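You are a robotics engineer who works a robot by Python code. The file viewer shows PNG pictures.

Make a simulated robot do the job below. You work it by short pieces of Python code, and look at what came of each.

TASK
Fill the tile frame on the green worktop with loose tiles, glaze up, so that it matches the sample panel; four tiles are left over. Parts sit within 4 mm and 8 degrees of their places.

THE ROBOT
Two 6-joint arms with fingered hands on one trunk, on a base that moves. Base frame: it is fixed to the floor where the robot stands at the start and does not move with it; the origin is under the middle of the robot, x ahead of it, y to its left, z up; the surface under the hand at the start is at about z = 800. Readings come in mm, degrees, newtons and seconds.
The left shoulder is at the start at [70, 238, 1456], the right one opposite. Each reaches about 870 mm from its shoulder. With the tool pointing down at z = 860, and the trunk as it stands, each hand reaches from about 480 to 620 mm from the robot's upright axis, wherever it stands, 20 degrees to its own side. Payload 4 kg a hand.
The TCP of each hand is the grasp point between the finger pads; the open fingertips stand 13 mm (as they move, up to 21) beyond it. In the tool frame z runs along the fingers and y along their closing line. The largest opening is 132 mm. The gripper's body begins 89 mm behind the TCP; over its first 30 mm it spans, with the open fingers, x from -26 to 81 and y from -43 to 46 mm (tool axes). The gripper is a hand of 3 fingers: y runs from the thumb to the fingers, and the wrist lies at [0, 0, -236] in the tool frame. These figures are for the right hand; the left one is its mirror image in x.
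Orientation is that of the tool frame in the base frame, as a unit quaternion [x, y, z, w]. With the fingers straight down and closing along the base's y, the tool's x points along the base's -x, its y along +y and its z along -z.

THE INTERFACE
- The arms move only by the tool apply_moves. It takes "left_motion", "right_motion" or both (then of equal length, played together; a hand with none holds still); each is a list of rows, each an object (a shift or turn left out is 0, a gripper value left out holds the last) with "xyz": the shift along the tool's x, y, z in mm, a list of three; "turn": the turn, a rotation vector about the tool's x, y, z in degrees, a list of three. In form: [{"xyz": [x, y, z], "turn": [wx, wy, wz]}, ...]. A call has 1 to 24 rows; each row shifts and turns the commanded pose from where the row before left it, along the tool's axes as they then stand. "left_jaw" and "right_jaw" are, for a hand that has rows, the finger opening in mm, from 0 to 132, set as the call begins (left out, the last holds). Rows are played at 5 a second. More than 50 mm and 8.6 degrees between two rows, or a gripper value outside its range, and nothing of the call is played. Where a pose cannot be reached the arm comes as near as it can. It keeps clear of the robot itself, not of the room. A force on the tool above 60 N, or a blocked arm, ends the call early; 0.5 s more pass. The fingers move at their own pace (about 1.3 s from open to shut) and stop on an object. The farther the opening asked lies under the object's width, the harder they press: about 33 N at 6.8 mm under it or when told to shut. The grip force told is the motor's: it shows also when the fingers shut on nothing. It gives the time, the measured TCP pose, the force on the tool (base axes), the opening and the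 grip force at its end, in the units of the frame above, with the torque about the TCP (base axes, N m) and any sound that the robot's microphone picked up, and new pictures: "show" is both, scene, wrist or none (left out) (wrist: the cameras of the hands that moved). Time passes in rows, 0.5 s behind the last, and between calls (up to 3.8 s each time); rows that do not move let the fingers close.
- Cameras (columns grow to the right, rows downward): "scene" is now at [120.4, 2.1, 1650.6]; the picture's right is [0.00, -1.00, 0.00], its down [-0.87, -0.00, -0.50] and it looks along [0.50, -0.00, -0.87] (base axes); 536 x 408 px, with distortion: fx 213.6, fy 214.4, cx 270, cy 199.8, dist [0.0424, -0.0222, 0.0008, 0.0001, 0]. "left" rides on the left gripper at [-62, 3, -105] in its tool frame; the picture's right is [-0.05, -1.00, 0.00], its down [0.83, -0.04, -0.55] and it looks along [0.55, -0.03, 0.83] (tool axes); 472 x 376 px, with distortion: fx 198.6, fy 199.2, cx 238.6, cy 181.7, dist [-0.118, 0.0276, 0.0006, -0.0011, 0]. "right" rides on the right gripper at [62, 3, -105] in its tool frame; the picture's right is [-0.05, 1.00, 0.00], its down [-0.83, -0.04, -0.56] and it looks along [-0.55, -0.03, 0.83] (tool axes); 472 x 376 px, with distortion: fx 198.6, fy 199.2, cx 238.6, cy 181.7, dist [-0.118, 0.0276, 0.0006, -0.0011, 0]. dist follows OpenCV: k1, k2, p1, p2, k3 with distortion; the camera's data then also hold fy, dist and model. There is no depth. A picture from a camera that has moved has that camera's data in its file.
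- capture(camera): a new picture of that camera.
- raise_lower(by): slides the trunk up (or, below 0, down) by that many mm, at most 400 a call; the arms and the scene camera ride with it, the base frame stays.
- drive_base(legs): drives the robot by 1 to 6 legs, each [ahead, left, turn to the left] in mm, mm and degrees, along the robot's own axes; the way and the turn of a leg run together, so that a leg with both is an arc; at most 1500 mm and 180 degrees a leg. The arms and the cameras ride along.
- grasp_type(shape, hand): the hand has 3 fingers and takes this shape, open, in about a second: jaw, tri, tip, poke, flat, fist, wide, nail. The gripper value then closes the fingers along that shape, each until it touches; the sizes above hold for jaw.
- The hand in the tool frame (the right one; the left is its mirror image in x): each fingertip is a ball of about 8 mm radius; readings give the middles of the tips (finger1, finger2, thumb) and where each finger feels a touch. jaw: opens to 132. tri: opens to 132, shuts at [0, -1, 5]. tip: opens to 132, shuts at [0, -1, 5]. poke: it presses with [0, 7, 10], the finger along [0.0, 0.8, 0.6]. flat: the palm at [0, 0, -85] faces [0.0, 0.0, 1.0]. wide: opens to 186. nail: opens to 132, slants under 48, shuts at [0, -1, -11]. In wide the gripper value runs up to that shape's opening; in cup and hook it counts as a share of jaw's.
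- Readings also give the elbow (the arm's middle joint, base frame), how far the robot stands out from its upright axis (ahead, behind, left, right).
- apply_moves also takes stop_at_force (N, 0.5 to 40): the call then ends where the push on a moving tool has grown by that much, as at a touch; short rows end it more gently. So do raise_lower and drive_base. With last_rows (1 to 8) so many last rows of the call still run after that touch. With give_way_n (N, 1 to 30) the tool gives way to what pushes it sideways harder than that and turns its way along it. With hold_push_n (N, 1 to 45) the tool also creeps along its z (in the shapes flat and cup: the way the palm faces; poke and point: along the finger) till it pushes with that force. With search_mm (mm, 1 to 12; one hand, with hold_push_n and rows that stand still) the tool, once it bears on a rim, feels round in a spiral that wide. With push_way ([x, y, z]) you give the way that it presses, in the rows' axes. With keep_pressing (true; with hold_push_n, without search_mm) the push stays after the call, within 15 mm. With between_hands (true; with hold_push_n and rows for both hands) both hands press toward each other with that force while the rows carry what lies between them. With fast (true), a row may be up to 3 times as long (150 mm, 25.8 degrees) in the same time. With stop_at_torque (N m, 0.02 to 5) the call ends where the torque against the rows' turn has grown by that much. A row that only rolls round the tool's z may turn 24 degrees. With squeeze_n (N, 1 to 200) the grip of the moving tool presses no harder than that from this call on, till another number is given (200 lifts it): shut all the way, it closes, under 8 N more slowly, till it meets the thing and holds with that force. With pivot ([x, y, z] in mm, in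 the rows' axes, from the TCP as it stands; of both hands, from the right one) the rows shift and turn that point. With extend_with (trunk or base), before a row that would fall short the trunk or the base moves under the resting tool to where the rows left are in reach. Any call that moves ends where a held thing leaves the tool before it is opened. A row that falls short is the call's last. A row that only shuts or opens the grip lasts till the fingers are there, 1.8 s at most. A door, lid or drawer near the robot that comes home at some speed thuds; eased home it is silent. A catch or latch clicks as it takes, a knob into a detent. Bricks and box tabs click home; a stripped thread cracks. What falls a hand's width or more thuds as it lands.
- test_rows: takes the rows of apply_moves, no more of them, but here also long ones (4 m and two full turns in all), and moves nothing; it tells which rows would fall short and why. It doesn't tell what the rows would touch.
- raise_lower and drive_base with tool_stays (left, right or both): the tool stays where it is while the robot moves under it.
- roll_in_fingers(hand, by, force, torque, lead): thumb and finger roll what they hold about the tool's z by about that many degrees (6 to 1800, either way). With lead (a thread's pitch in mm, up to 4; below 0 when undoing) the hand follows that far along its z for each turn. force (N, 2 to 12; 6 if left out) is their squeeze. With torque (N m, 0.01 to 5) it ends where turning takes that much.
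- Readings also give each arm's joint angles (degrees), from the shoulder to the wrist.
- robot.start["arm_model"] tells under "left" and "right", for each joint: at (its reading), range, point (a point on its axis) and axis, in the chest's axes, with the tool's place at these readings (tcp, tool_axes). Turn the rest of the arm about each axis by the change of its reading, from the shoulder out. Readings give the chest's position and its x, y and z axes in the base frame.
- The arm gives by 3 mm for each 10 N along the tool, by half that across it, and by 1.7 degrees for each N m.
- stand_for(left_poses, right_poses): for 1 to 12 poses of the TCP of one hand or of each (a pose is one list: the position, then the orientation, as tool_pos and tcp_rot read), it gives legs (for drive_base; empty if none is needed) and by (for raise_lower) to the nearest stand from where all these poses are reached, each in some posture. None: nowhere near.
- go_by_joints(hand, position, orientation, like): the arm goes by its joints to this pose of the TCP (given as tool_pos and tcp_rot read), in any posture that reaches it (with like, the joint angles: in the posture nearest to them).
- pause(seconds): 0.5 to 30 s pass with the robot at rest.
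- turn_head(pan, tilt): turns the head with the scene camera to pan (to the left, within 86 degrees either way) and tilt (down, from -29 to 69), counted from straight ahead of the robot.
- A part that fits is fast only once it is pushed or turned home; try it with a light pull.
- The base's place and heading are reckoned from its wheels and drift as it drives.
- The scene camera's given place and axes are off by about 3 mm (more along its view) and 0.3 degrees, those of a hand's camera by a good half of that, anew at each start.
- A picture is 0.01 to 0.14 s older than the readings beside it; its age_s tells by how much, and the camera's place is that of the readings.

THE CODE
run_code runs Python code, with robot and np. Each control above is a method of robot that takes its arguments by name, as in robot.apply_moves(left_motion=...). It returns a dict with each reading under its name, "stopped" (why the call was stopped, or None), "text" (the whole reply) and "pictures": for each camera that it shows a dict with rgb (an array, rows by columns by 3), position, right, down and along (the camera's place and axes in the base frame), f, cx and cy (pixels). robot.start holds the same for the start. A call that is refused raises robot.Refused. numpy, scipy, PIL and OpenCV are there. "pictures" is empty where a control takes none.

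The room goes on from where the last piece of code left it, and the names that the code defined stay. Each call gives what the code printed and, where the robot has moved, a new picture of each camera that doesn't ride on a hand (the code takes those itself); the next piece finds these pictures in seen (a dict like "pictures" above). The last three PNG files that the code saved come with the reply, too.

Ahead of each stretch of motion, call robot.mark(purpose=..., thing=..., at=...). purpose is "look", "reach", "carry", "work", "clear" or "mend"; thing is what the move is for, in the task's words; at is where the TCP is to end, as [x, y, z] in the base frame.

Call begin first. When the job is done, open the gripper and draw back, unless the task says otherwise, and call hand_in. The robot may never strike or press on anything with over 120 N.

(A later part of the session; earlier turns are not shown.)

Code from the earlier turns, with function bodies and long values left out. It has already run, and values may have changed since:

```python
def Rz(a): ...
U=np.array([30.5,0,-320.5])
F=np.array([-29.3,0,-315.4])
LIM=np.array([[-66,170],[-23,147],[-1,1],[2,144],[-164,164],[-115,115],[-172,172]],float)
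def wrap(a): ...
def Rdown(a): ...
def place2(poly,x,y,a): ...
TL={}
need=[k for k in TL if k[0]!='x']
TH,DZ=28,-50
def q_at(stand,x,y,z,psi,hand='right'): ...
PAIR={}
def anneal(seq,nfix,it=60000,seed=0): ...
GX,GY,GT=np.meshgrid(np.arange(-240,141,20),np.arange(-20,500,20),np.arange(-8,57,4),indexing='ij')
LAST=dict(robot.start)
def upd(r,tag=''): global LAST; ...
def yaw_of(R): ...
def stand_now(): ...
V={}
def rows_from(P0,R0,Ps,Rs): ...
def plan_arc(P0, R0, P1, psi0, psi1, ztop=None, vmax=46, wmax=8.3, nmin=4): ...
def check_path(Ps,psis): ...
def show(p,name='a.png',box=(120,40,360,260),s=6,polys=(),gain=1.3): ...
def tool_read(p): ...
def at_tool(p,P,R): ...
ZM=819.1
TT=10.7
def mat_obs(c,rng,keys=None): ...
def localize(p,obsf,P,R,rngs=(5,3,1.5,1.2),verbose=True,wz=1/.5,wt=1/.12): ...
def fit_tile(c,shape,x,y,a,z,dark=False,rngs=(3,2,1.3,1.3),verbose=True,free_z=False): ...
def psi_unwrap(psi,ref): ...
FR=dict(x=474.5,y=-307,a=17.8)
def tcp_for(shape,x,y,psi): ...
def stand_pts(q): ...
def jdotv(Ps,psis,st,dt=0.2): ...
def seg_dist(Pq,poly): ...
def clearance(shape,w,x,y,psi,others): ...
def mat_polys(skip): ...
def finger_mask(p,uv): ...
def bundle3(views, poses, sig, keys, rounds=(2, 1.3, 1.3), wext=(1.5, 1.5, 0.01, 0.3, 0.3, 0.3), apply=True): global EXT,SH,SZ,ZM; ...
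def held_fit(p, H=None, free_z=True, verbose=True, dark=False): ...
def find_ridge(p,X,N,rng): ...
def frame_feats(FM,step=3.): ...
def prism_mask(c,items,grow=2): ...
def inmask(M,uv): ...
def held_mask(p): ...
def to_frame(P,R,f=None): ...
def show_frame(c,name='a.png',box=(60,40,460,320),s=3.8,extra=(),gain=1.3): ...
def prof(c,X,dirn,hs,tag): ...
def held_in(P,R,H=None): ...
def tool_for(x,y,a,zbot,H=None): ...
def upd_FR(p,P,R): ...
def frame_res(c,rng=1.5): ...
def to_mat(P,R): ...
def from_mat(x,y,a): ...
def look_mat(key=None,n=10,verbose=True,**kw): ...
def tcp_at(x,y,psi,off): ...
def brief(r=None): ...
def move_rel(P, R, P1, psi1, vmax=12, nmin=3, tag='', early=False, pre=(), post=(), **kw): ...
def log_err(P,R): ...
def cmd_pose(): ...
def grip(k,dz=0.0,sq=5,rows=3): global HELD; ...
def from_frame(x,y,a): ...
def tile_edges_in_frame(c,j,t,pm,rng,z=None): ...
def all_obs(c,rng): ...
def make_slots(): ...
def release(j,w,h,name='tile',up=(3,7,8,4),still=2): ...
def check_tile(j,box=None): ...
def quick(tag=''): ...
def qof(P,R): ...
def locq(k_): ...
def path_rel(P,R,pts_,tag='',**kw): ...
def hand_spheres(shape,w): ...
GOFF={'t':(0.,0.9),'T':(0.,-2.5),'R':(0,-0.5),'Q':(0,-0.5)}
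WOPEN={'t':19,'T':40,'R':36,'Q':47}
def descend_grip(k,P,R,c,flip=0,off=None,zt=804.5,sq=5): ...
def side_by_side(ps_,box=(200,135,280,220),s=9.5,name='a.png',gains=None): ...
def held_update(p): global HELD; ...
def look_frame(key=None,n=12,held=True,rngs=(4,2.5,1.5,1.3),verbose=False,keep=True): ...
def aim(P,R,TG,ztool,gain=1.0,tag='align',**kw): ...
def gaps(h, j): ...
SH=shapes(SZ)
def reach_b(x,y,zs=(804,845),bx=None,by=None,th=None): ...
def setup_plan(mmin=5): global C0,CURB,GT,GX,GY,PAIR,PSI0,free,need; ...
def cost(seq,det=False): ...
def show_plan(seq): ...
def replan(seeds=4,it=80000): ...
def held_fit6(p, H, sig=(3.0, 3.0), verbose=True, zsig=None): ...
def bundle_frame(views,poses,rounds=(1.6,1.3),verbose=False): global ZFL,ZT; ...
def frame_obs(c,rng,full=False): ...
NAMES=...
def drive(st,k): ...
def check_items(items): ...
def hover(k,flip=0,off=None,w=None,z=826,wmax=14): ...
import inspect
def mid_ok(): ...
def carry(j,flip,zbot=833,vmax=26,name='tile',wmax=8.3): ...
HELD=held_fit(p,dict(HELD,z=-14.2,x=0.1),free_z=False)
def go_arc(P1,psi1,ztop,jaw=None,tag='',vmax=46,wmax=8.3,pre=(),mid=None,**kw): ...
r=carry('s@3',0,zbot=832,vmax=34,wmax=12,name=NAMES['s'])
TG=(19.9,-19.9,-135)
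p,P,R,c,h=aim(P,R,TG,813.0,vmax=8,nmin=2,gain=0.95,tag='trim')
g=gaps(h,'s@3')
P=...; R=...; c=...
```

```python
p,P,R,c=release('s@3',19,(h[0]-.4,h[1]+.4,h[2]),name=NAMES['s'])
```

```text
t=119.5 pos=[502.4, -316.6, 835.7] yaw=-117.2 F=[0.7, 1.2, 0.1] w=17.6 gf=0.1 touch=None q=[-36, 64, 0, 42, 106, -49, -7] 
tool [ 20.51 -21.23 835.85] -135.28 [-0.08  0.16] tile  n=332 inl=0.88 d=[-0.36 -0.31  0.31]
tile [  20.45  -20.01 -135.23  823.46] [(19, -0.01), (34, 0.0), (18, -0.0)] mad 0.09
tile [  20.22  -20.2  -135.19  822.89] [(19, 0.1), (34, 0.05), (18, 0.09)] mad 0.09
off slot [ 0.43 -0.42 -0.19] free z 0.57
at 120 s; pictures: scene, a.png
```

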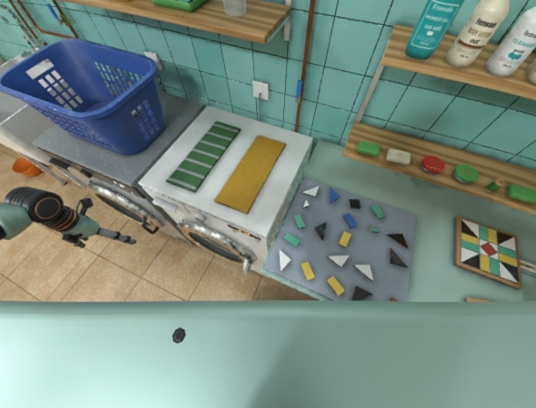

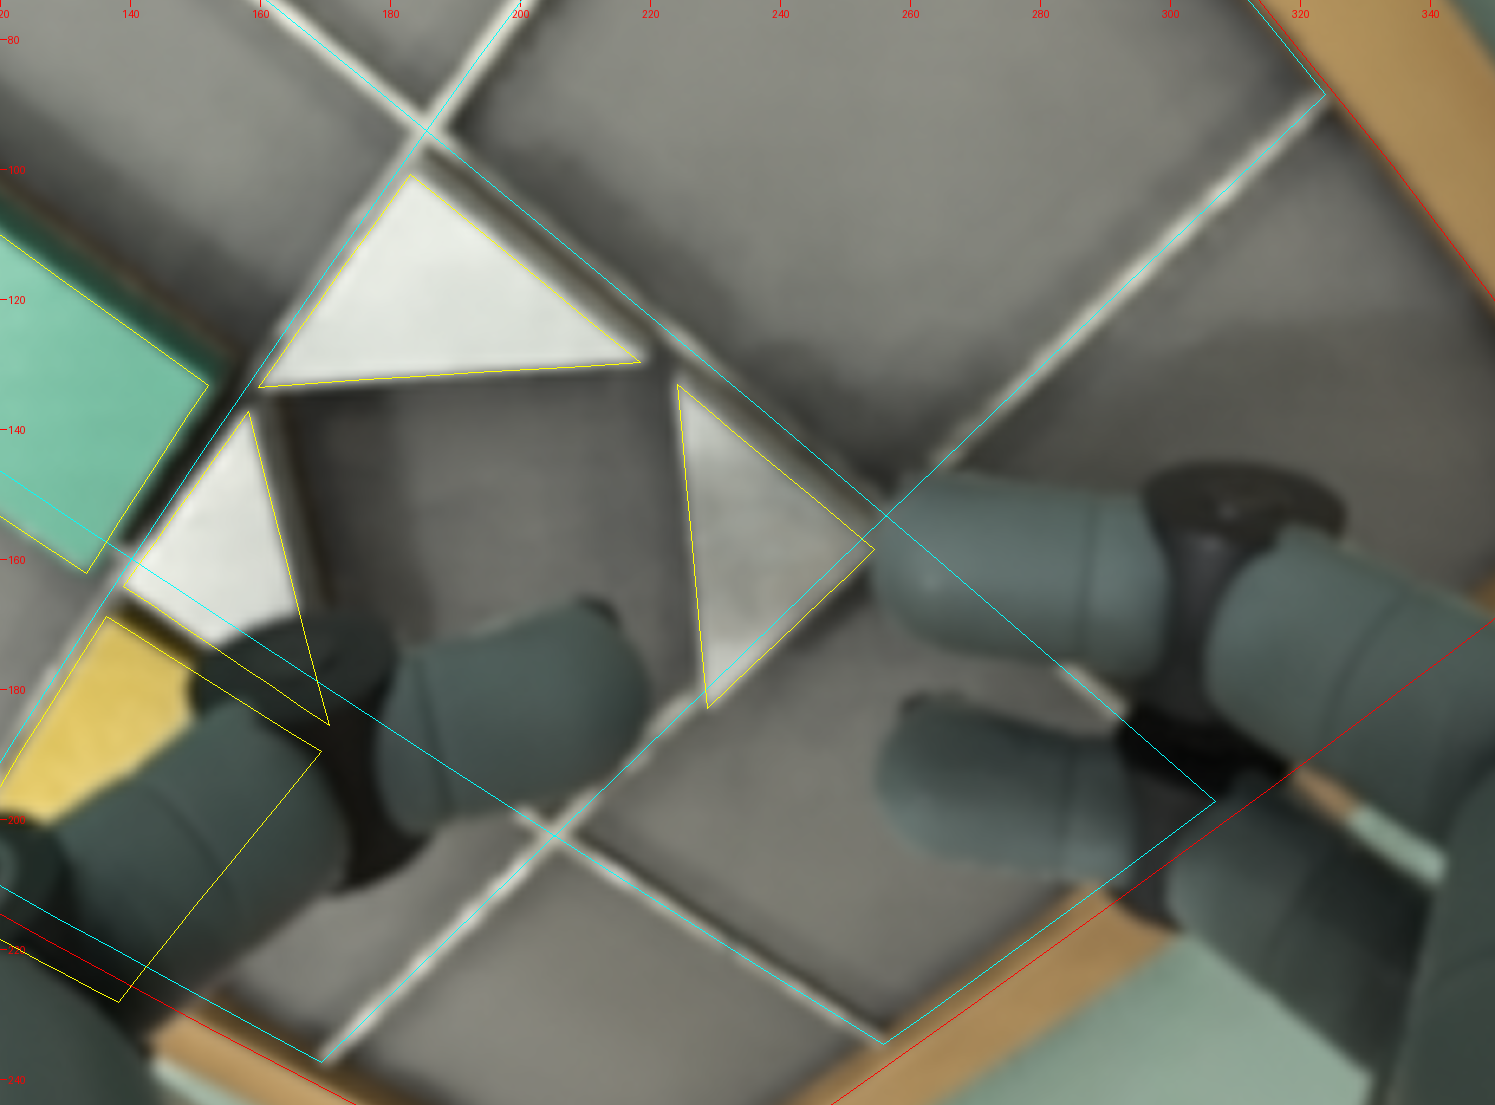

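```python
def pick(k,flip=0,off=None,w=None,pic=True):
    t=TL[k]; x,y=tcp_at(t['x'],t['y'],t['a']+flip,off or GOFF[t['s']]); print('clearance',clearance('nail',w or WOPEN[t['s']],x,y,t['a']+flip,mat_polys(k)))
    p,P,R,c=hover(k,flip,off=off,w=w)
    show(c,name='b.png',box=(80,40,400,260),s=2.8,polys=[(q,ZM,'yellow') for q in mat_polys('').values()])
    par,per=fit_tile(c,t['s'],t['x'],t['y'],t['a'],ZM,dark=k[0]=='B',verbose=False)
    assert np.hypot(par[0]-t['x'],par[1]-t['y'])<1.5 and abs(wrap(par[2]-t['a']))<3 and not LAST['stopped'],(par,per)
    p,P,R,c,par=descend_grip(k,P,R,c,flip=flip,off=off); HELD['x0']=HELD['x']
    show(c,box=(150,95,330,250),s=4.5,polys=[(place2(SH[t['s']],*par[:3]),ZM,'yellow')])
    return p,P,R,c
p,P,R,c=pick('G3',180)
```

```text
clearance (23.3, 'G4')
rows 19 turn -16 margins [ 6.  7. 99. 39. 56. 21. 96.]
Traceback (most recent call last):
  File "code102", line 10, in <module>
    p,P,R,c=pick('G3',180)
            ~~~~^^^^^^^^^^
  File "code102", line 3, in pick
    p,P,R,c=hover(k,flip,off=off,w=w)
            ~~~~~^^^^^^^^^^^^^^^^^^^^
  File "code81", line 19, in hover
    r=go_arc([x_,y_,z],a_,845,jaw=w or WOPEN[t['s']],tag='hover',wmax=wmax)
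  File "code98", line 14, in go_arc
    tx=robot.test_rows(right_motion=rw)['text']; assert 'every row is in reach' in tx,tx
                                                        ^^^^^^^^^^^^^^^^^^^^^^^^^^^^^
AssertionError: right hand would fall short: row 17, 18 (row 17: the arm would meet the robot's body; short by 41.0 mm and 1.0 degrees; no clear posture reaches the last pose from here; it does with the base 71.0 mm ahead and 71.0 to the left; it does with the tool turned by [10.0, 11.0, 0.0] degrees about the base axes; with extend_with the robot looks for a place from which the rows are in reach)
right fingertips at the last pose, as now bent (base frame): [[556.0, 421.0, 836.0], [540.0, 404.0, 837.0], [522.0, 437.0, 838.0]]
at 120 s; pictures: scene
```

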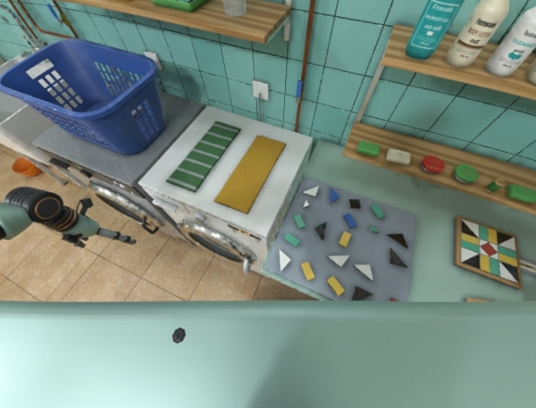

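```python
import time,re
P0,R0=cmd_pose(); a0=yaw_of(R0); st=stand_now(); print(st)
def dry(x,y,z,psi):
    # one long row to the pose, via a point ahead of the robot
    d=wrap(psi-a0); 
    rows=rows_from(P0,R0,[np.array([640,60,830.]),np.array([x,y,z])],[Rdown(a0+d/2),Rdown(psi)])
    return robot.test_rows(right_motion=rows)['text'].split('\n')[0]
Rb=Rz(np.radians(st[2])); t0=time.time(); PR=[]
for yl in (-300,-200,-100,-50,0,50,100):
    out=[]
    for xl in (380,410,440,470,500,530,560):
        w=Rb@np.array([xl,yl,0])+[st[0],st[1],0]; q=q_at(st,w[0],w[1],805,-133); tx=dry(w[0],w[1],805,-133)
        s='ok' if 'every row' in tx else ('BODY' if 'body' in tx else 'no'); PR.append((xl,yl,q,s,tx))
        out.append(f"{s}({'-' if q is None else str(int(q[0]))+','+str(int(q[1]))})")
    print(yl,out)
print(time.time()-t0)
```

```text
(61.9, 303.7, 27.7, -49.40000000000009)
-300 ['ok(-5,10)', 'ok(0,9)', 'ok(5,8)', 'ok(11,8)', 'ok(17,7)', 'ok(24,6)', 'ok(33,6)']
-200 ['ok(-5,-6)', 'ok(0,-5)', 'ok(5,-5)', 'ok(11,-4)', 'ok(17,-4)', 'ok(24,-4)', 'ok(32,-3)']
-100 ['BODY(-5,-22)', 'BODY(0,-20)', 'BODY(6,-18)', 'BODY(12,-17)', 'BODY(19,-15)', 'BODY(27,-14)', 'ok(37,-13)']
-50 ['BODY(-4,-28)', 'BODY(1,-26)', 'BODY(8,-24)', 'BODY(14,-22)', 'BODY(22,-20)', 'BODY(31,-18)', 'BODY(-)']
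0 ['BODY(-2,-34)', 'BODY(3,-31)', 'BODY(10,-28)', 'BODY(18,-26)', 'BODY(26,-24)', 'BODY(40,-22)', 'BODY(-)']
50 ['BODY(0,-38)', 'BODY(7,-35)', 'BODY(15,-32)', 'BODY(24,-29)', 'BODY(37,-27)', 'BODY(-)', 'BODY(-)']
100 ['BODY(5,-40)', 'BODY(13,-37)', 'BODY(23,-34)', 'BODY(-)', 'BODY(-)', 'BODY(-)', 'BODY(-)']
26.79159903526306
at 120 s; pictures: scene
```

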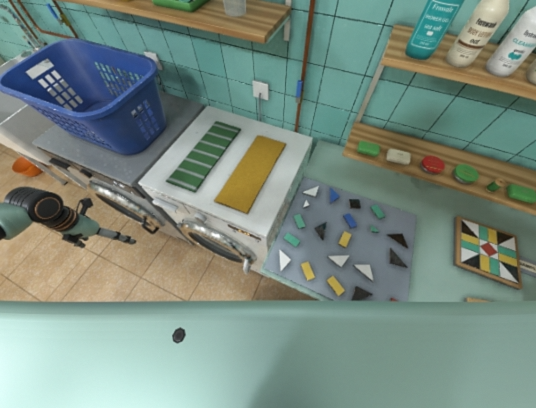

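```python
BD=[]
for z in (805,840):
  for xl in (350,400,450,490,520,545,560):
    lo,hi=-220,-60
    for it in range(6):
        m=(lo+hi)/2; w=Rb@np.array([xl,m,0])+[st[0],st[1],0]
        if 'every row' in dry(w[0],w[1],z,-133): lo=m
        else: hi=m
    w=Rb@np.array([xl,lo,0])+[st[0],st[1],0]; q=q_at(st,w[0],w[1],z,-133); BD.append((z,xl,lo,q)); print(z,xl,lo,None if q is None else q.round(1))
print(LIM)
```

```text
805 350 -185.0 [-10.9  -9.8   0.   97.2  -9.6 -86.2  69.5]
805 400 -177.5 [ -1.8  -9.6   0.   88.2  -9.6 -86.4  71. ]
805 450 -167.5 [  7.6  -9.6   0.   77.2  -9.6 -85.   72.8]
805 490 -162.5 [ 15.7  -9.1   0.   66.6  -8.9 -82.6  74.3]
805 520 -150.0 [ 22.8  -9.7   0.   56.3  -9.1 -79.5  76.2]
805 545 -117.5 [ 30.8 -12.1   0.   42.8 -10.8 -74.5  79.9]
805 560 -87.5 [ 39.4 -14.1   0.   27.3 -11.7 -68.   84.3]
840 350 -192.5 [-11.5  -9.6   0.  104.2  -9.4 -92.6  68.4]
840 400 -182.5 [ -2.5  -9.9   0.   95.3  -9.9 -92.7  69.8]
840 450 -175.0 [  6.7  -9.5   0.   84.8  -9.5 -91.6  71.6]
840 490 -167.5 [ 14.5  -9.3   0.   74.7  -9.  -89.4  73.1]
840 520 -160.0 [ 20.8  -9.4   0.   65.8  -8.8 -86.9  74.5]
840 545 -137.5 [ 27.1 -11.1   0.   55.8  -9.9 -83.5  76.9]
840 560 -115.0 [ 32.  -12.7   0.   47.4 -10.9 -80.2  79.4]
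[[ -66.  170.]
 [ -23.  147.]
 [  -1.    1.]
 [   2.  144.]
 [-164.  164.]
 [-115.  115.]
 [-172.  172.]]
at 120 s; pictures: scene
```

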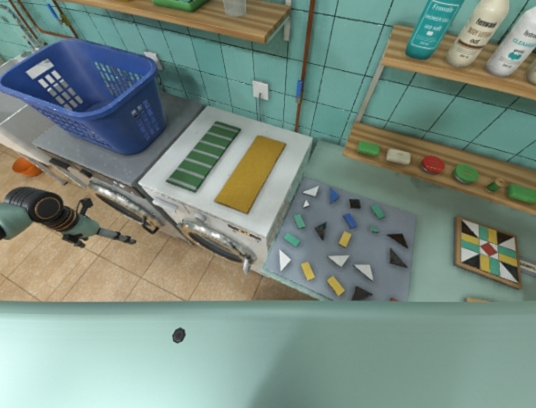

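```python
LIM[1,0]=-11.5
t0=time.time(); PLAN2=replan(); print(time.time()-t0)
```

```text
144.8
stand 61.9 303.7 27.7 margin 5.7 [('G1', 'G@0', 180, 180, -130, -162), ('s2', 's@2', 0, 0, -176, -207), ('G3', 'G@2', 180, 0, -133, -162)]
stand 100.0 420.0 20.0 margin 5.6 [('Y3', 'Y@1', 180, 180, -133, -72), ('B1', 'B@1', 0, 0, -104, -207), ('W1', 'W@1', 0, 0, -222, -27)]
stand -40.0 160.0 36.0 margin 6.4 [('B4', 'B@2', 0, 0, -43, -117), ('G4', 'G@3', 180, 0, -100, -72), ('Y4', 'Y@3', 180, 0, -118, -72), ('B3', 'B@0', 0, 0, 11, 63)]
stand -80.0 80.0 44.0 margin 5.0 [('B2', 'B@3', 0, 0, 57, -27), ('W3', 'W@0', 0, 0, -106, -117), ('W4', 'W@3', 0, 0, -150, -207), ('Y2', 'Y@0', 180, 180, -183, -162)]
stand 120.0 320.0 16.0 margin 6.5 [('RD', 'R@0', 180, 90, -182, -207), ('W2', 'W@2', 0, 0, -239, -297)]
19.828198194503784
at 120 s; pictures: none, as the robot has not moved
```

```python
def wristmargin(hand,Pw):
    sg=1 if hand=='left' else -1
    w=Pw+np.array([0,0,236.])-np.array([66.7,sg*237.6,0.6]); d=np.linalg.norm(w,axis=-1)
    lu,lf=np.linalg.norm(U),np.linalg.norm(F); c=(d*d-lu*lu-lf*lf)/(2*lu*lf); ok=abs(c)<1
    q4=np.arccos(np.clip(c,-1,1))+np.arctan2(U[0],-U[2])-np.arctan2(F[0],-F[2])
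    fx=F[0]*np.cos(q4)-F[2]*np.sin(q4); fz=F[0]*np.sin(q4)+F[2]*np.cos(q4)
    a=U[0]+fx; b=-(U[2]+fz); s=sg*w[...,1]/b; ok&=abs(s)<1
    q2=np.arcsin(np.clip(s,-1,1)); q1=np.arctan2(w[...,0],-w[...,2])-np.arctan2(a,b*np.cos(q2))
    dx,dz=np.sin(q4),-np.cos(q4)*np.cos(q2)
    down=-(dx*np.sin(q1)+dz*np.cos(q1)); q6=np.arccos(np.clip(down,-1,1))
    q1,q2,q4,q6=map(np.degrees,(q1,q2,q4,q6))
    m=np.minimum.reduce([q1+66,q2+12.5+np.clip(q1-22,0,20)*0.26,q4-25,144-q4,115-q6,88-q2]); m=np.where(ok,m,-50)
    return m,(q1,q2,q4,q6)
LIM[1,0]=-14
print(LAST['text'])
t0=time.time(); PLAN2=replan(seeds=8); print(time.time()-t0)
```

```text
clock: 119.5
left_tool_pos: [131.6, 918.9, 955.5]
left_tcp_rot: [-0.239, 0.971, -0.001, -0.001]
left_contact_force: [0.2, 0.2, 0.2]
left_moment: [0.01, 0.01, -0.01]
left_gripper_width: 131.8
left_gripper_force: 0.0
left_shape: jaw
left_fingertips: [[-12.3, 73.9, 6.1], [12.3, 74.1, 5.2], [-0.6, -74.8, 4.3]]
left_joint angles: [-29.4, 79.4, 0.0, 103.0, 72.8, -63.8, 104.2]
left_elbow: [-133.8, 826.9, 1339.0]
right_tool_pos: [502.4, -316.6, 835.7]
right_tcp_rot: [0.854, 0.521, 0.0, 0.0]
right_contact_force: [0.7, 1.2, 0.1]
right_moment: [0.01, 0.01, 0.0]
right_gripper_width: 17.6
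right_gripper_force: 0.1
right_shape: nail
right_fingertips: [[12.1, 16.4, -10.4], [-12.3, 16.9, -10.8], [0.5, -19.2, -11.7]]
right_joint angles: [-36.4, 64.1, 0.0, 42.4, 105.6, -48.8, -7.3]
right_elbow: [315.3, -155.2, 1271.8]
right joints allow a turn about the tool's z of: [180.0, -160.0]
trunk travel left (down, up): [-851.0, 89.0]
robot x, y, heading: [61.9, 303.7, 27.7]
stands out: [433.0, 262.0, 617.0, 822.0]
chest position: [65.8, 305.5, 1406.0]
chest axes: [[0.8856, 0.4644, -0.0007], [-0.4644, 0.8856, 0.0003], [0.0008, 0.0001, 1.0]]
head pan, tilt: [0.1, 60.0]
158.5
stand 61.9 303.7 27.7 margin 5.7 [('s2', 's@2', 0, 0, -176, -207), ('G1', 'G@2', 180, 0, -130, -162)]
stand 100.0 420.0 16.0 margin 6.2 [('B1', 'B@1', 0, 0, -104, -207), ('W1', 'W@1', 0, 0, -222, -27)]
stand -20.0 160.0 28.0 margin 5.8 [('Y2', 'Y@3', 0, 0, -3, -72), ('B4', 'B@2', 0, 0, -43, -117), ('W3', 'W@2', 0, 0, -106, 63), ('RD', 'R@0', 90, 0, 88, 63)]
stand -120.0 -20.0 52.0 margin 5.1 [('Y4', 'Y@0', 0, 0, 62, 18), ('B2', 'B@0', 0, 0, 57, 63), ('W2', 'W@3', 0, 0, 121, -207), ('Y3', 'Y@1', 180, 180, -133, -72)]
stand -100.0 140.0 52.0 margin 7.7 [('G4', 'G@0', 180, 180, -100, -162), ('W4', 'W@0', 0, 0, -150, -117)]
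stand 0.0 180.0 40.0 margin 6.7 [('G3', 'G@3', 180, 0, -133, -72), ('B3', 'B@3', 0, 0, 11, -27)]
41.820886850357056
at 120 s; pictures: none, as the robot has not moved
```

```python
src=inspect.getsource(setup_plan).replace("np.arange(-200,141,20),np.arange(-20,480,20),np.arange(0,53,4)","np.arange(-260,141,20),np.arange(-160,480,20),np.arange(0,73,4)")
exec(src)
DZ0=DZ; print(DZ); res={}
for DZ in (-20,-50,-80,-110):
    t0=time.time(); print('DZ',DZ); res[DZ]=replan(seeds=6,it=90000)
DZ=DZ0
```

```text
-50
DZ -20
164.1
stand 60.0 260.0 36.0 margin 6.1 [('s2', 's@2', 0, 0, -176, -207), ('Y2', 'Y@0', 180, 180, -183, -162), ('G1', 'G@0', 180, 180, -130, -162)]
stand 0.0 240.0 40.0 margin 6.4 [('G3', 'G@2', 180, 0, -133, -162), ('RD', 'R@0', 180, 180, -182, -117)]
stand -40.0 100.0 52.0 margin 5.4 [('G4', 'G@3', 180, 0, -100, -72)]
stand 120.0 380.0 24.0 margin 6.7 [('Y4', 'Y@1', 180, 180, -118, -72), ('B3', 'B@1', 0, 0, 11, -207), ('W1', 'W@0', 0, 0, -222, -117)]
stand -40.0 60.0 60.0 margin 5.2 [('W4', 'W@3', 0, 0, -150, -207), ('B1', 'B@3', 0, 0, -104, -27)]
stand -120.0 40.0 48.0 margin 5.5 [('B4', 'B@2', 0, 0, -43, -117), ('Y3', 'Y@3', 180, 0, -133, -72), ('W3', 'W@2', 0, 0, -106, 63), ('B2', 'B@0', 0, 0, 57, 63)]
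stand -40.0 -40.0 48.0 margin 7.3 [('W2', 'W@1', 0, 0, 121, -27)]
DZ -50
159.0
stand 61.9 303.7 27.7 margin 5.7 [('s2', 's@2', 0, 0, -176, -207), ('RD', 'R@0', 180, 180, -182, -117), ('G1', 'G@2', 180, 0, -130, -162)]
stand 100.0 420.0 16.0 margin 6.2 [('Y4', 'Y@1', 180, 180, -118, -72), ('B3', 'B@1', 0, 0, 11, -207), ('W1', 'W@1', 0, 0, -222, -27)]
stand -80.0 100.0 52.0 margin 5.5 [('G4', 'G@3', 180, 0, -100, -72), ('Y3', 'Y@0', 0, 0, 47, 18)]
stand -60.0 200.0 48.0 margin 5.9 [('W2', 'W@0', 0, 0, 121, -117), ('G3', 'G@0', 180, 180, -133, -162)]
stand -80.0 40.0 56.0 margin 6.3 [('W4', 'W@3', 0, 0, -150, -207), ('B1', 'B@3', 0, 0, -104, -27)]
stand -20.0 160.0 28.0 margin 5.8 [('B4', 'B@2', 0, 0, -43, -117), ('W3', 'W@2', 0, 0, -106, 63), ('B2', 'B@0', 0, 0, 57, 63), ('Y2', 'Y@3', 0, 0, -3, -72)]
DZ -80
163.8
stand 61.9 303.7 27.7 margin 7.9 [('G1', 'G@0', 180, 180, -130, -162)]
stand 20.0 300.0 28.0 margin 8.3 [('s2', 's@2', 0, 0, -176, -207), ('RD', 'R@0', 180, 180, -182, -117)]
stand 100.0 440.0 16.0 margin 6.2 [('B1', 'B@1', 0, 0, -104, -207), ('W1', 'W@1', 0, 0, -222, -27)]
stand -40.0 280.0 32.0 margin 8.3 [('G3', 'G@2', 180, 0, -133, -162)]
stand 120.0 360.0 16.0 margin 5.6 [('Y2', 'Y@0', 180, 180, -183, -162), ('W2', 'W@0', 0, 0, -239, -117)]
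stand -80.0 120.0 44.0 margin 5.5 [('G4', 'G@3', 180, 0, -100, -72), ('B3', 'B@3', 0, 0, 11, -27)]
stand -160.0 80.0 40.0 margin 5.7 [('B4', 'B@2', 0, 0, -43, -117), ('W3', 'W@2', 0, 0, -106, 63), ('B2', 'B@0', 0, 0, 57, 63), ('Y3', 'Y@1', 0, 180, 47, -72), ('Y4', 'Y@3', 180, 0, -118, -72)]
stand -120.0 40.0 56.0 margin 6.6 [('W4', 'W@3', 0, 0, -150, -207)]
DZ -110
158.2
stand 61.9 303.7 27.7 margin 7.2 [('G1', 'G@3', 180, 0, -130, -72)]
stand -20.0 300.0 32.0 margin 6.5 [('G3', 'G@0', 180, 180, -133, -162), ('s2', 's@2', 0, 0, -176, -207)]
stand 60.0 400.0 8.0 margin 7.3 [('Y4', 'Y@1', 180, 180, -118, -72), ('B1', 'B@1', 0, 0, -104, -207), ('W2', 'W@0', 0, 0, -239, -117), ('W3', 'W@1', 0, 0, -106, -27)]
stand -120.0 240.0 36.0 margin 8.1 [('B3', 'B@0', 0, 0, 11, 63), ('G4', 'G@2', 0, 180, 80, 18)]
stand -200.0 40.0 44.0 margin 7.9 [('RD', 'R@0', 0, 270, -2, -27), ('B4', 'B@2', 0, 0, -43, -117), ('Y3', 'Y@3', 180, 0, -133, -72)]
stand -140.0 40.0 52.0 margin 10.0 [('B2', 'B@3', 0, 0, 57, -27), ('W4', 'W@3', 0, 0, -150, -207)]
stand 80.0 340.0 20.0 margin 5.4 [('Y2', 'Y@0', 180, 180, -183, -162), ('W1', 'W@2', 0, 0, -222, -297)]
at 120 s; pictures: none, as the robot has not moved
```

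```python
from scipy.optimize import linear_sum_assignment as lsa
def stand_search(K,mmin=4,it=30000,seed=0,verbose=True):
    nk=len(need); C=np.full((len(GX),nk,nk),1e3,np.float32)
    for a,k in enumerate(need):
        for b,j in enumerate(free):
            for e in PAIR.get((k,j),[]):
                cst=max(e['d']/130,abs(e['pa']-e['pb'])/50)+e['d']/220+abs(e['pa']-e['pb'])/100
                C[:,a,b]=np.minimum(C[:,a,b],np.where(e['m']>=mmin,cst+np.clip(7-e['m'],0,5)*.1,1e3))
    return C
def best_stands(C,K,it=40000,seed=0):
    rnd=np.random.default_rng(seed); cand=np.where((C<1e3).any((1,2)))[0]; X=np.c_[GX,GY,5*GT]
    def ev(S):
        M=np.minimum(C[[0]+S].min(0),40); r,cc=lsa(M); return M[r,cc].sum()+np.linalg.norm(np.diff(X[[0]+S],axis=0),axis=1).sum()/120
    S=list(rnd.choice(cand,K)); c0=ev(S); best=(c0,list(S))
    for i in range(it):
        T=8*(0.01)**(i/it); S2=list(S); a=rnd.integers(K); r=rnd.random()
        if r<.3: S2[a]=rnd.choice(cand)
        elif r<.35: b=rnd.integers(K); S2[a],S2[b]=S2[b],S2[a]
        else:
            x=X[S[a]]+rnd.normal(0,35,3); S2[a]=cand[np.argmin(((X[cand]-x)**2).sum(1))]
        c1=ev(S2)
        if c1<c0 or rnd.random()<np.exp((c0-c1)/T):
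            S,c0=S2,c1
            if c0<best[0]: best=(c0,list(S))
    S=[0]+best[1]; M=np.minimum(C[S].min(0),40); r,cc=lsa(M)
    return best[0],S,[(need[a],free[b],[i for i,s in enumerate(S) if C[s,a,b]<1e3]) for a,b in zip(r,cc)]
for DZ in (-50,-80,-110):
    setup_plan(mmin=4); C=stand_search(3)
    for K in (3,4):
        b=min((best_stands(C,K,it=12000,seed=s) for s in range(3)),key=lambda b:b[0])
        print(DZ,K,round(b[0],1),[(GX[s],GY[s],GT[s]) for s in b[1][1:]].__repr__().replace('np.float64',''),b[2])
DZ=DZ0
```

```text
-50 3 185.7 [((0.0), (180.0), (40.0)), ((-60.0), (160.0), (44.0)), ((-160.0), (180.0), (40.0))] [('W1', 'W@3', []), ('W2', 'W@2', []), ('W3', 'W@0', [0, 2]), ('W4', 'W@1', [3]), ('B1', 'B@2', [2]), ('B2', 'B@0', [0]), ('B3', 'B@3', [1]), ('B4', 'B@1', [3]), ('s2', 's@2', [0]), ('G1', 'G@2', [0]), ('G3', 'G@3', [1]), ('G4', 'G@0', [2]), ('Y2', 'Y@0', [1, 2]), ('Y3', 'Y@1', [3]), ('Y4', 'Y@3', [2]), ('RD', 'R@0', [0])]
-50 4 156.8 [((60.0), (340.0), (16.0)), ((0.0), (200.0), (36.0)), ((-80.0), (220.0), (40.0)), ((-80.0), (60.0), (56.0))] [('W1', 'W@2', []), ('W2', 'W@0', [1]), ('W3', 'W@1', [1]), ('W4', 'W@3', [4]), ('B1', 'B@2', [2]), ('B2', 'B@3', [4]), ('B3', 'B@0', [0, 3]), ('B4', 'B@1', [1]), ('s2', 's@2', [0]), ('G1', 'G@0', [0]), ('G3', 'G@3', [2]), ('G4', 'G@2', [3]), ('Y2', 'Y@0', [2]), ('Y3', 'Y@1', [3]), ('Y4', 'Y@3', [2]), ('RD', 'R@0', [0, 1])]
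-80 3 218.1 [((20.0), (360.0), (12.0)), ((-80.0), (120.0), (44.0)), ((-140.0), (100.0), (44.0))] [('W1', 's@2', []), ('W2', 'W@1', [1]), ('W3', 'W@2', [0]), ('W4', 'W@0', [3]), ('B1', 'B@1', [1]), ('B2', 'B@0', [3]), ('B3', 'B@3', [2]), ('B4', 'B@2', [3]), ('s2', 'W@3', []), ('G1', 'G@0', [0]), ('G3', 'G@2', []), ('G4', 'G@3', [2]), ('Y2', 'Y@0', [0, 2]), ('Y3', 'Y@3', [3]), ('Y4', 'Y@1', [1]), ('RD', 'R@0', [3])]
-80 4 214.9 [((40.0), (360.0), (12.0)), ((-40.0), (280.0), (32.0)), ((-80.0), (120.0), (44.0)), ((-160.0), (80.0), (44.0))] [('W1', 'W@3', []), ('W2', 'W@0', [1]), ('W3', 'W@1', [1]), ('W4', 'W@2', []), ('B1', 'B@1', [1]), ('B2', 'B@0', [2, 4]), ('B3', 'B@3', [3]), ('B4', 'B@2', [4]), ('s2', 's@2', []), ('G1', 'G@0', [0]), ('G3', 'G@2', [2]), ('G4', 'G@3', [3]), ('Y2', 'Y@0', [0, 3]), ('Y3', 'Y@1', [4]), ('Y4', 'Y@3', [4]), ('RD', 'R@0', [2, 4])]
-110 3 245.9 [((40.0), (280.0), (20.0)), ((-80.0), (340.0), (12.0)), ((-140.0), (200.0), (36.0))] [('W1', 'G@3', []), ('W2', 'W@1', [2]), ('W3', 'W@0', [1, 3]), ('W4', 'W@2', []), ('B1', 'B@2', [1]), ('B2', 'B@0', [3]), ('B3', 'B@1', [2]), ('B4', 'B@3', [1]), ('s2', 'W@3', []), ('G1', 'G@0', [1]), ('G3', 's@2', []), ('G4', 'G@2', [3]), ('Y2', 'Y@0', [1]), ('Y3', 'Y@1', [3]), ('Y4', 'Y@3', [0]), ('RD', 'R@0', [3])]
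-110 4 186.2 [((0.0), (240.0), (20.0)), ((0.0), (340.0), (12.0)), ((-20.0), (300.0), (32.0)), ((-120.0), (240.0), (32.0))] [('W1', 'W@3', []), ('W2', 'W@0', [2]), ('W3', 'W@1', [2]), ('W4', 'W@2', []), ('B1', 'B@2', [1]), ('B2', 'B@3', [1]), ('B3', 'B@0', [4]), ('B4', 'B@1', [2]), ('s2', 's@2', [3]), ('G1', 'G@3', [0]), ('G3', 'G@0', [3]), ('G4', 'G@2', [4]), ('Y2', 'Y@0', [1]), ('Y3', 'Y@1', [4]), ('Y4', 'Y@3', [0]), ('RD', 'R@0', [1])]
at 120 s; pictures: none, as the robot has not moved
```

```python
DZ=-50
exec(src.replace("np.arange(-260,141,20),np.arange(-160,480,20),np.arange(0,73,4)","np.arange(-180,141,10),np.arange(-60,480,10),np.arange(0,65,2)"))
t0=time.time(); setup_plan(mmin=4); print(time.time()-t0)
def seq_from(plan):
    s=[]
    for st_,items in plan:
        for k,j,f1,f2,pa,pb in items:
            o=[i for i,e in enumerate(PAIR[k,j]) if abs(e['pa']-pa)<2 and abs(e['pb']-pb)<2][0]; s.append((k,j,o))
    return s
s0=seq_from(PLAN2); print(cost(s0))
outs=[]
for s in range(6):
    if time.time()-t0>100: break
    outs.append(anneal(s0,0,it=120000,seed=s+10)); print(round(outs[-1][0],1),end=' ')
PLAN3=show_plan(min(outs,key=lambda b:b[0])[1]); print(time.time()-t0)
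```

```text
2.3030285835266113
158.99972298250643
158.0 157.9 159.0 156.3 157.7 158.2 156.3
stand 61.9 303.7 27.7 margin 6.3 [('G1', 'G@0', 180, 180, -130, -162), ('s2', 's@2', 0, 0, -176, -207)]
stand 90.0 410.0 20.0 margin 8.4 [('Y4', 'Y@1', 180, 0, -118, -252), ('W1', 'W@1', 0, 0, -222, -27), ('B3', 'B@1', 0, 0, 11, -207)]
stand -40.0 250.0 36.0 margin 8.8 [('G3', 'G@2', 180, 0, -133, -162), ('RD', 'R@0', 180, 90, -182, -207)]
stand -50.0 120.0 46.0 margin 6.0 [('Y2', 'Y@0', 180, 180, -183, -162), ('G4', 'G@3', 180, 0, -100, -72), ('B1', 'B@3', 0, 0, -104, -27)]
stand -140.0 70.0 44.0 margin 6.3 [('B4', 'B@2', 0, 0, -43, -117), ('Y3', 'Y@3', 180, 0, -133, -72), ('W3', 'W@2', 0, 0, -106, 63), ('B2', 'B@0', 0, 0, 57, 63)]
stand -90.0 50.0 52.0 margin 4.7 [('W2', 'W@0', 0, 0, 121, -117), ('W4', 'W@3', 0, 0, -150, -207)]
55.357746601104736
at 120 s; pictures: none, as the robot has not moved
```

```python
p,P,R,c=pick('s2',0)
```

```text
clearance (28.0, 'W1')
rows 19 turn -59 margins [13.  4. 99. 39. 58. 23. 52.]
t=123.8 pos=[619.1, 430.8, 827.0] yaw=-176.1 F=[0.8, 0.0, 0.1] w=17.6 gf=0.1 touch=None q=[28, -10, 0, 54, -9, -82, 120] 
loc {'n': 283, 'mad': 0.11285928547991507, 'inl': 0.7809187279151943, 'd': array([ 1.18, -0.75,  0.09,  0.04,  0.02, -0.09])}
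tool [620.95 431.97 826.29] -176.51 [-0.03 -0.32]
tile [ 620.6   432.04 -174.73  818.88] [(20, 0.1), (34, 0.1), (20, 0.1)] mad 0.1
t=125.0 pos=[618.5, 431.9, 805.8] yaw=-174.5 F=[-0.5, -0.2, 2.6] w=18.2 gf=0.1 touch=[[12.0, 17.5, -3.0], [-11.0, 16.9, -3.1], [1.0, -16.8, -3.2]] q=[30, -9, 0, 46, -8, -76, 119] 
tool [619.73 433.3  804.25] -174.62 [-0.45 -0.1 ]
  move [ -0.44   0.96 -21.58] error [-0.79  0.37 -0.46] 0.11
tile in tool [  0.34   1.26 -14.63]
t=126.1 pos=[619.9, 432.2, 804.1] yaw=-174.5 F=[-1.9, -0.1, 1.5] w=10.3 gf=4.9 touch=[[8.1, 8.1, -7.7], [-7.5, 7.1, -8.2], [-0.3, -6.0, -13.3]] q=[30, -9, 0, 46, -8, -76, 119] 
tool [619.86 433.19 803.63] -174.5 [-0.28 -0.27]
tile [ 619.64  432.66 -174.32  818.88] [(10, 0.03), (25, -0.01), (10, 0.02)] mad 0.09
HELD {'k': 's2', 's': 't', 'x': -0.36, 'y': 0.57, 'z': -15.25, 'a': 0.19}
at 126 s; pictures: scene, b.png, a.png
```

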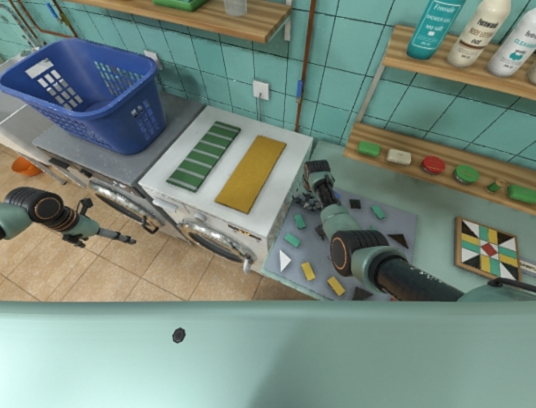

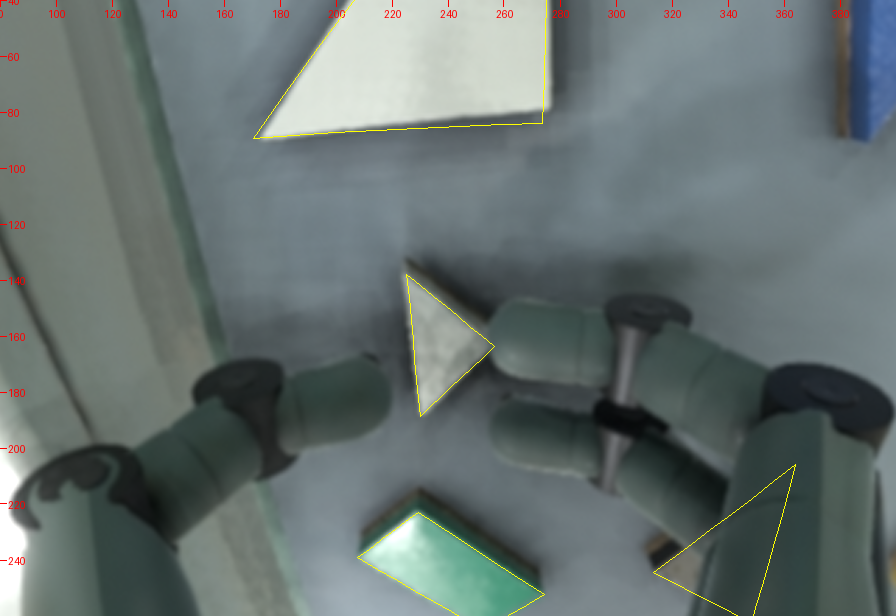

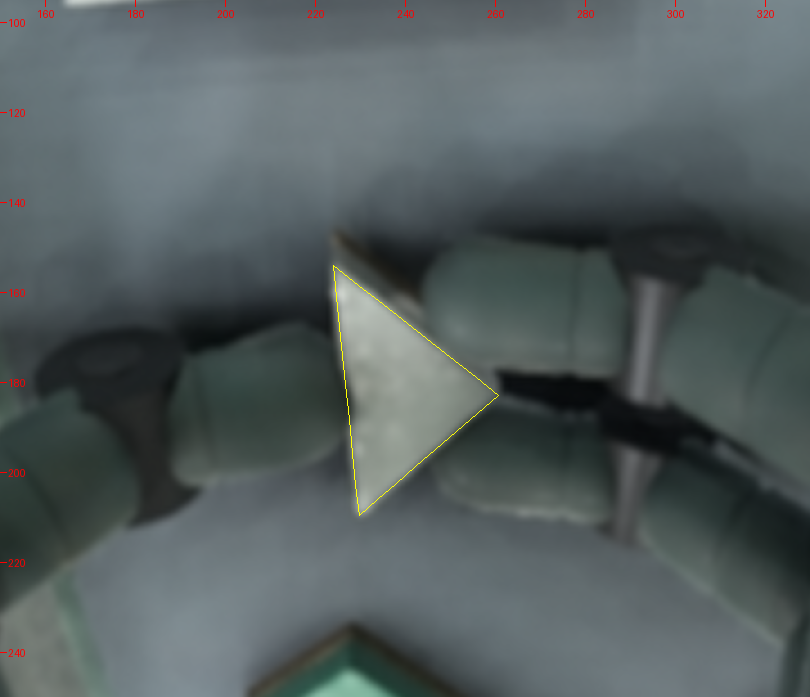

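```python
def refit_map(p,P,R,keys):
    c=at_tool(p,P,R)
    for k in keys:
        t=TL[k]; par,per=fit_tile(c,t['s'],t['x'],t['y'],t['a'],ZM,dark=k[0]=='B',rngs=(4,3,2,1.3),verbose=False)
        ok=sum(1 for e in per if e and e[0]>=10)>=2; print(k,(par[:3]-[t['x'],t['y'],t['a']]).round(2),per,ok)
        if ok: t.update(x=par[0],y=par[1],a=par[2])
q=V['s2h']; refit_map(q,np.array([620.95,431.97,826.29]),localize(q,mat_obs,*to_mat(*tool_read(q)),verbose=False)[1],['W1','G3'])
r=carry('s@2',0,zbot=832,vmax=46,wmax=12,name=NAMES['s']); print(r['stopped'])
if not r['stopped']:
    p,P,R,c=look_frame('s2fh',rngs=(6,3,1.5,1.3)); print(FR,LAST['right_fingertips'])
    h=held_in(P,R)
    show_frame(c,box=(180,120,300,220),s=8,extra=[(place2(SH['t'],*h[:3]),h[3],'yellow'),(place2(SH['t'],*h[:3]),h[3]-TT,'red')])
```

```text
W1 [ 1.67 -0.02  3.16] [(32, 0.01), (48, 0.0), (52, 0.0)] True
G3 [ 0.03 -0.26 -0.05] [(53, -0.0), (24, 0.0), (53, 0.0), (24, -0.0)] True
rows 22 turn -33 margins [ 8.  4. 99. 42. 52. 24. 35.]
t=130.9 pos=[464.0, -329.1, 826.4] yaw=153.2 F=[0.0, -0.2, -0.3] w=7.8 gf=4.8 touch=[[8.3, 5.6, -8.3], [-6.8, 6.6, -7.2], [0.1, -5.8, -10.6]] q=[-42, 63, 0, 43, 112, -45, 78] 
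None
held [ -0.07   0.62 -14.47   0.16] [(8, -0.1), (18, -0.09), (6, -0.16)]
tool [-19.31 -22.61 826.88] 135.13 [-0.15  0.15] tile [-19.75 -23.03 135.29 841.36] n=331 inl=0.88 d=[ 0.83 -0.52  1.55]
{'x': np.float64(475.0223747432705), 'y': np.float64(-302.21568063177165), 'a': np.float64(18.05729837468928)} [[12.4, 10.5, -10.9], [-12.3, 11.0, -10.9], [0.0, -13.1, -11.8]]
at 131 s; pictures: scene, a.png
```

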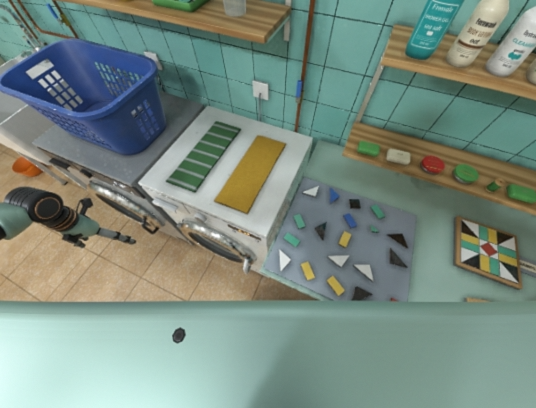

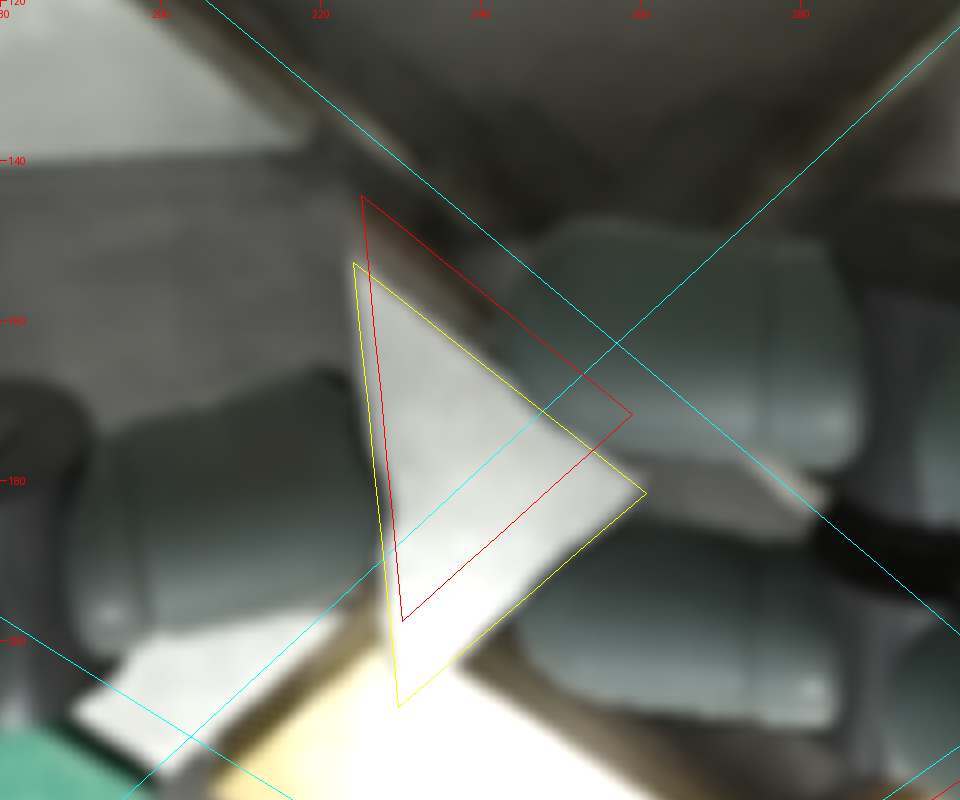

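```python
TG=(-19.95,-19.95,135)
p,P,R,c,h=aim(P,R,TG,813.3,vmax=8,early=True); g=gaps(h,'s@2'); print(g)
if max(abs(h[0]-TG[0]),abs(h[1]-TG[1]))>=0.45:
    p,P,R,c,h=aim(P,R,TG,min(P[2],813.0),vmax=8,nmin=2,gain=0.75,tag='trim'); g=gaps(h,'s@2'); print(g)
if max(abs(h[0]-TG[0]),abs(h[1]-TG[1]))<0.5:
    p,P,R,c=release('s@2',19,h,name=NAMES['s'])
else:
    show_frame(c,box=(180,120,300,220),s=8,extra=[(place2(SH['t'],*h[:3]),h[3],'yellow'),(place2(SH['t'],*h[:3]),h[3]-TT,'red')])
```

```text
t=131.9 pos=[462.6, -324.9, 812.7] yaw=152.7 F=[0.2, -0.2, 1.2] w=7.8 gf=5.5 touch=[[6.7, 6.1, -8.1], [-7.5, 6.1, -7.3], [-0.5, -5.4, -11.1]] q=[-38, 60, 0, 40, 107, -46, 78] 
held [ -0.28   0.55 -14.19  -0.25] [(8, -0.02), (18, -0.04), (8, -0.05)]
tool [-19.57 -18.41 813.16] 134.56 [-0.23  0.06] tile [-20.1  -18.61 134.31 827.36] n=322 inl=0.88 d=[-0.44 -0.37  0.77]
  move [ -0.15   3.05 -13.58] error [-0.11  1.15 -0.14] -0.28
  off target [-0.15  1.34 -0.69]
{'-x': 0.33, '-y': 1.71, 's@1': 1.89, 's@3': 4.08}
t=132.6 pos=[463.1, -324.8, 813.1] yaw=153.2 F=[0.9, 0.2, -0.6] w=7.8 gf=4.5 touch=[[6.3, 5.8, -8.2], [-6.9, 6.5, -7.3], [0.0, -6.4, -11.3]] q=[-38, 60, 0, 40, 107, -46, 77] 
held [ -0.35   0.55 -14.08  -0.17] [(8, -0.03), (18, -0.01), (8, -0.05)]
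tool [-19.13 -18.45 813.46] 135.08 [-0.27  0.05] tile [-19.7  -18.61 134.91 827.54] n=324 inl=0.87 d=[-0.1  -0.18  0.57]
  move [ 0.15 -1.01 -0.16] error [0.29 0.97 0.46] 0.01
  off target [ 0.25  1.34 -0.09]
{'-x': 0.82, '-y': 1.9, 's@1': 1.99, 's@3': 3.87}
at 133 s; pictures: scene, a.png
```

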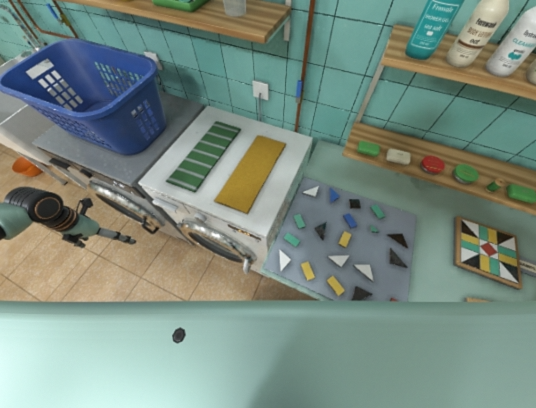

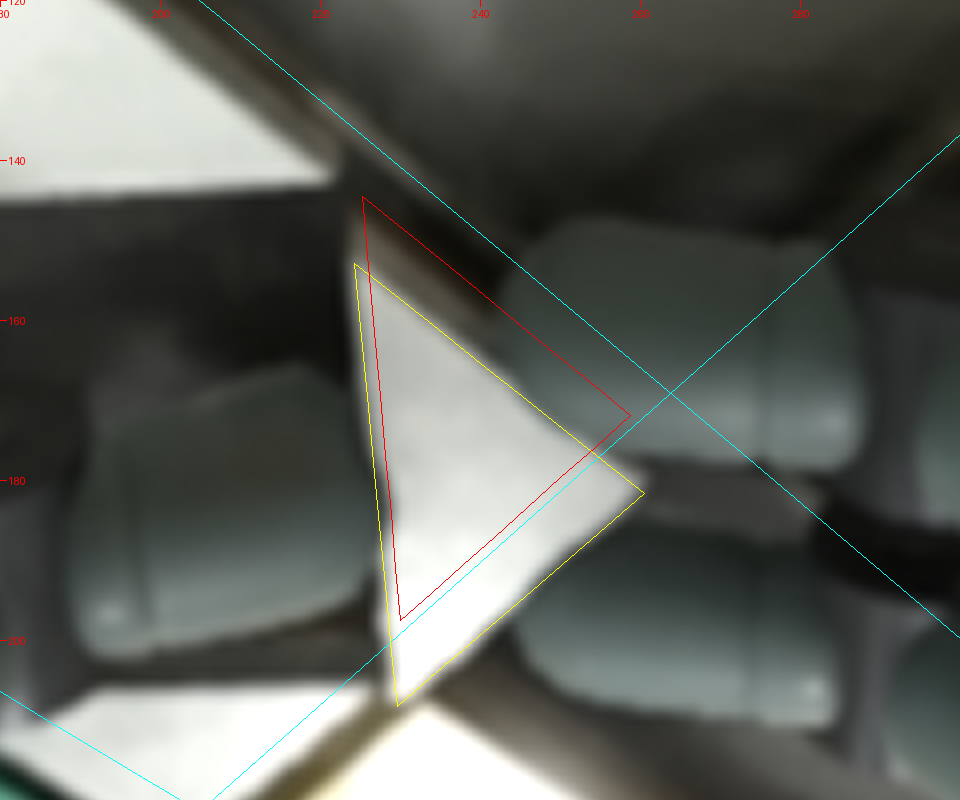

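```python
p,P,R,c,h=aim(P,R,TG,813.1,vmax=8,nmin=2,gain=0.9,tag='trim'); g=gaps(h,'s@2'); print(g)
if max(abs(h[0]-TG[0]),abs(h[1]-TG[1]))<0.55:
    p,P,R,c=release('s@2',19,h,name=NAMES['s'])
else:
    show_frame(c,box=(180,120,300,220),s=8,extra=[(place2(SH['t'],*h[:3]),h[3],'yellow'),(place2(SH['t'],*h[:3]),h[3]-TT,'red')])
```

```text
t=133.3 pos=[462.4, -326.6, 813.0] yaw=153.2 F=[0.0, -0.1, -0.4] w=7.8 gf=5.2 touch=[[7.4, 5.9, -8.4], [-7.2, 5.9, -7.0], [0.4, -6.2, -10.7]] q=[-36, 60, 0, 38, 107, -47, 76] 
held [ -0.35   0.56 -14.05  -0.24] [(8, -0.0), (18, -0.0), (8, -0.04)]
tool [-20.   -19.99 812.1 ] 135.07 [-0.31  0.08] tile [-20.57 -20.16 134.83 826.15] n=318 inl=0.91 d=[ 0.6   0.44 -0.18]
  move [-0.16 -1.21 -0.36] error [-0.7  -0.33 -1.  ] -0.09
  off target [-0.62 -0.21 -0.17]
{'-x': -0.06, '-y': 0.32, 's@1': 3.51, 's@3': 3.49}
at 133 s; pictures: scene, a.png
```

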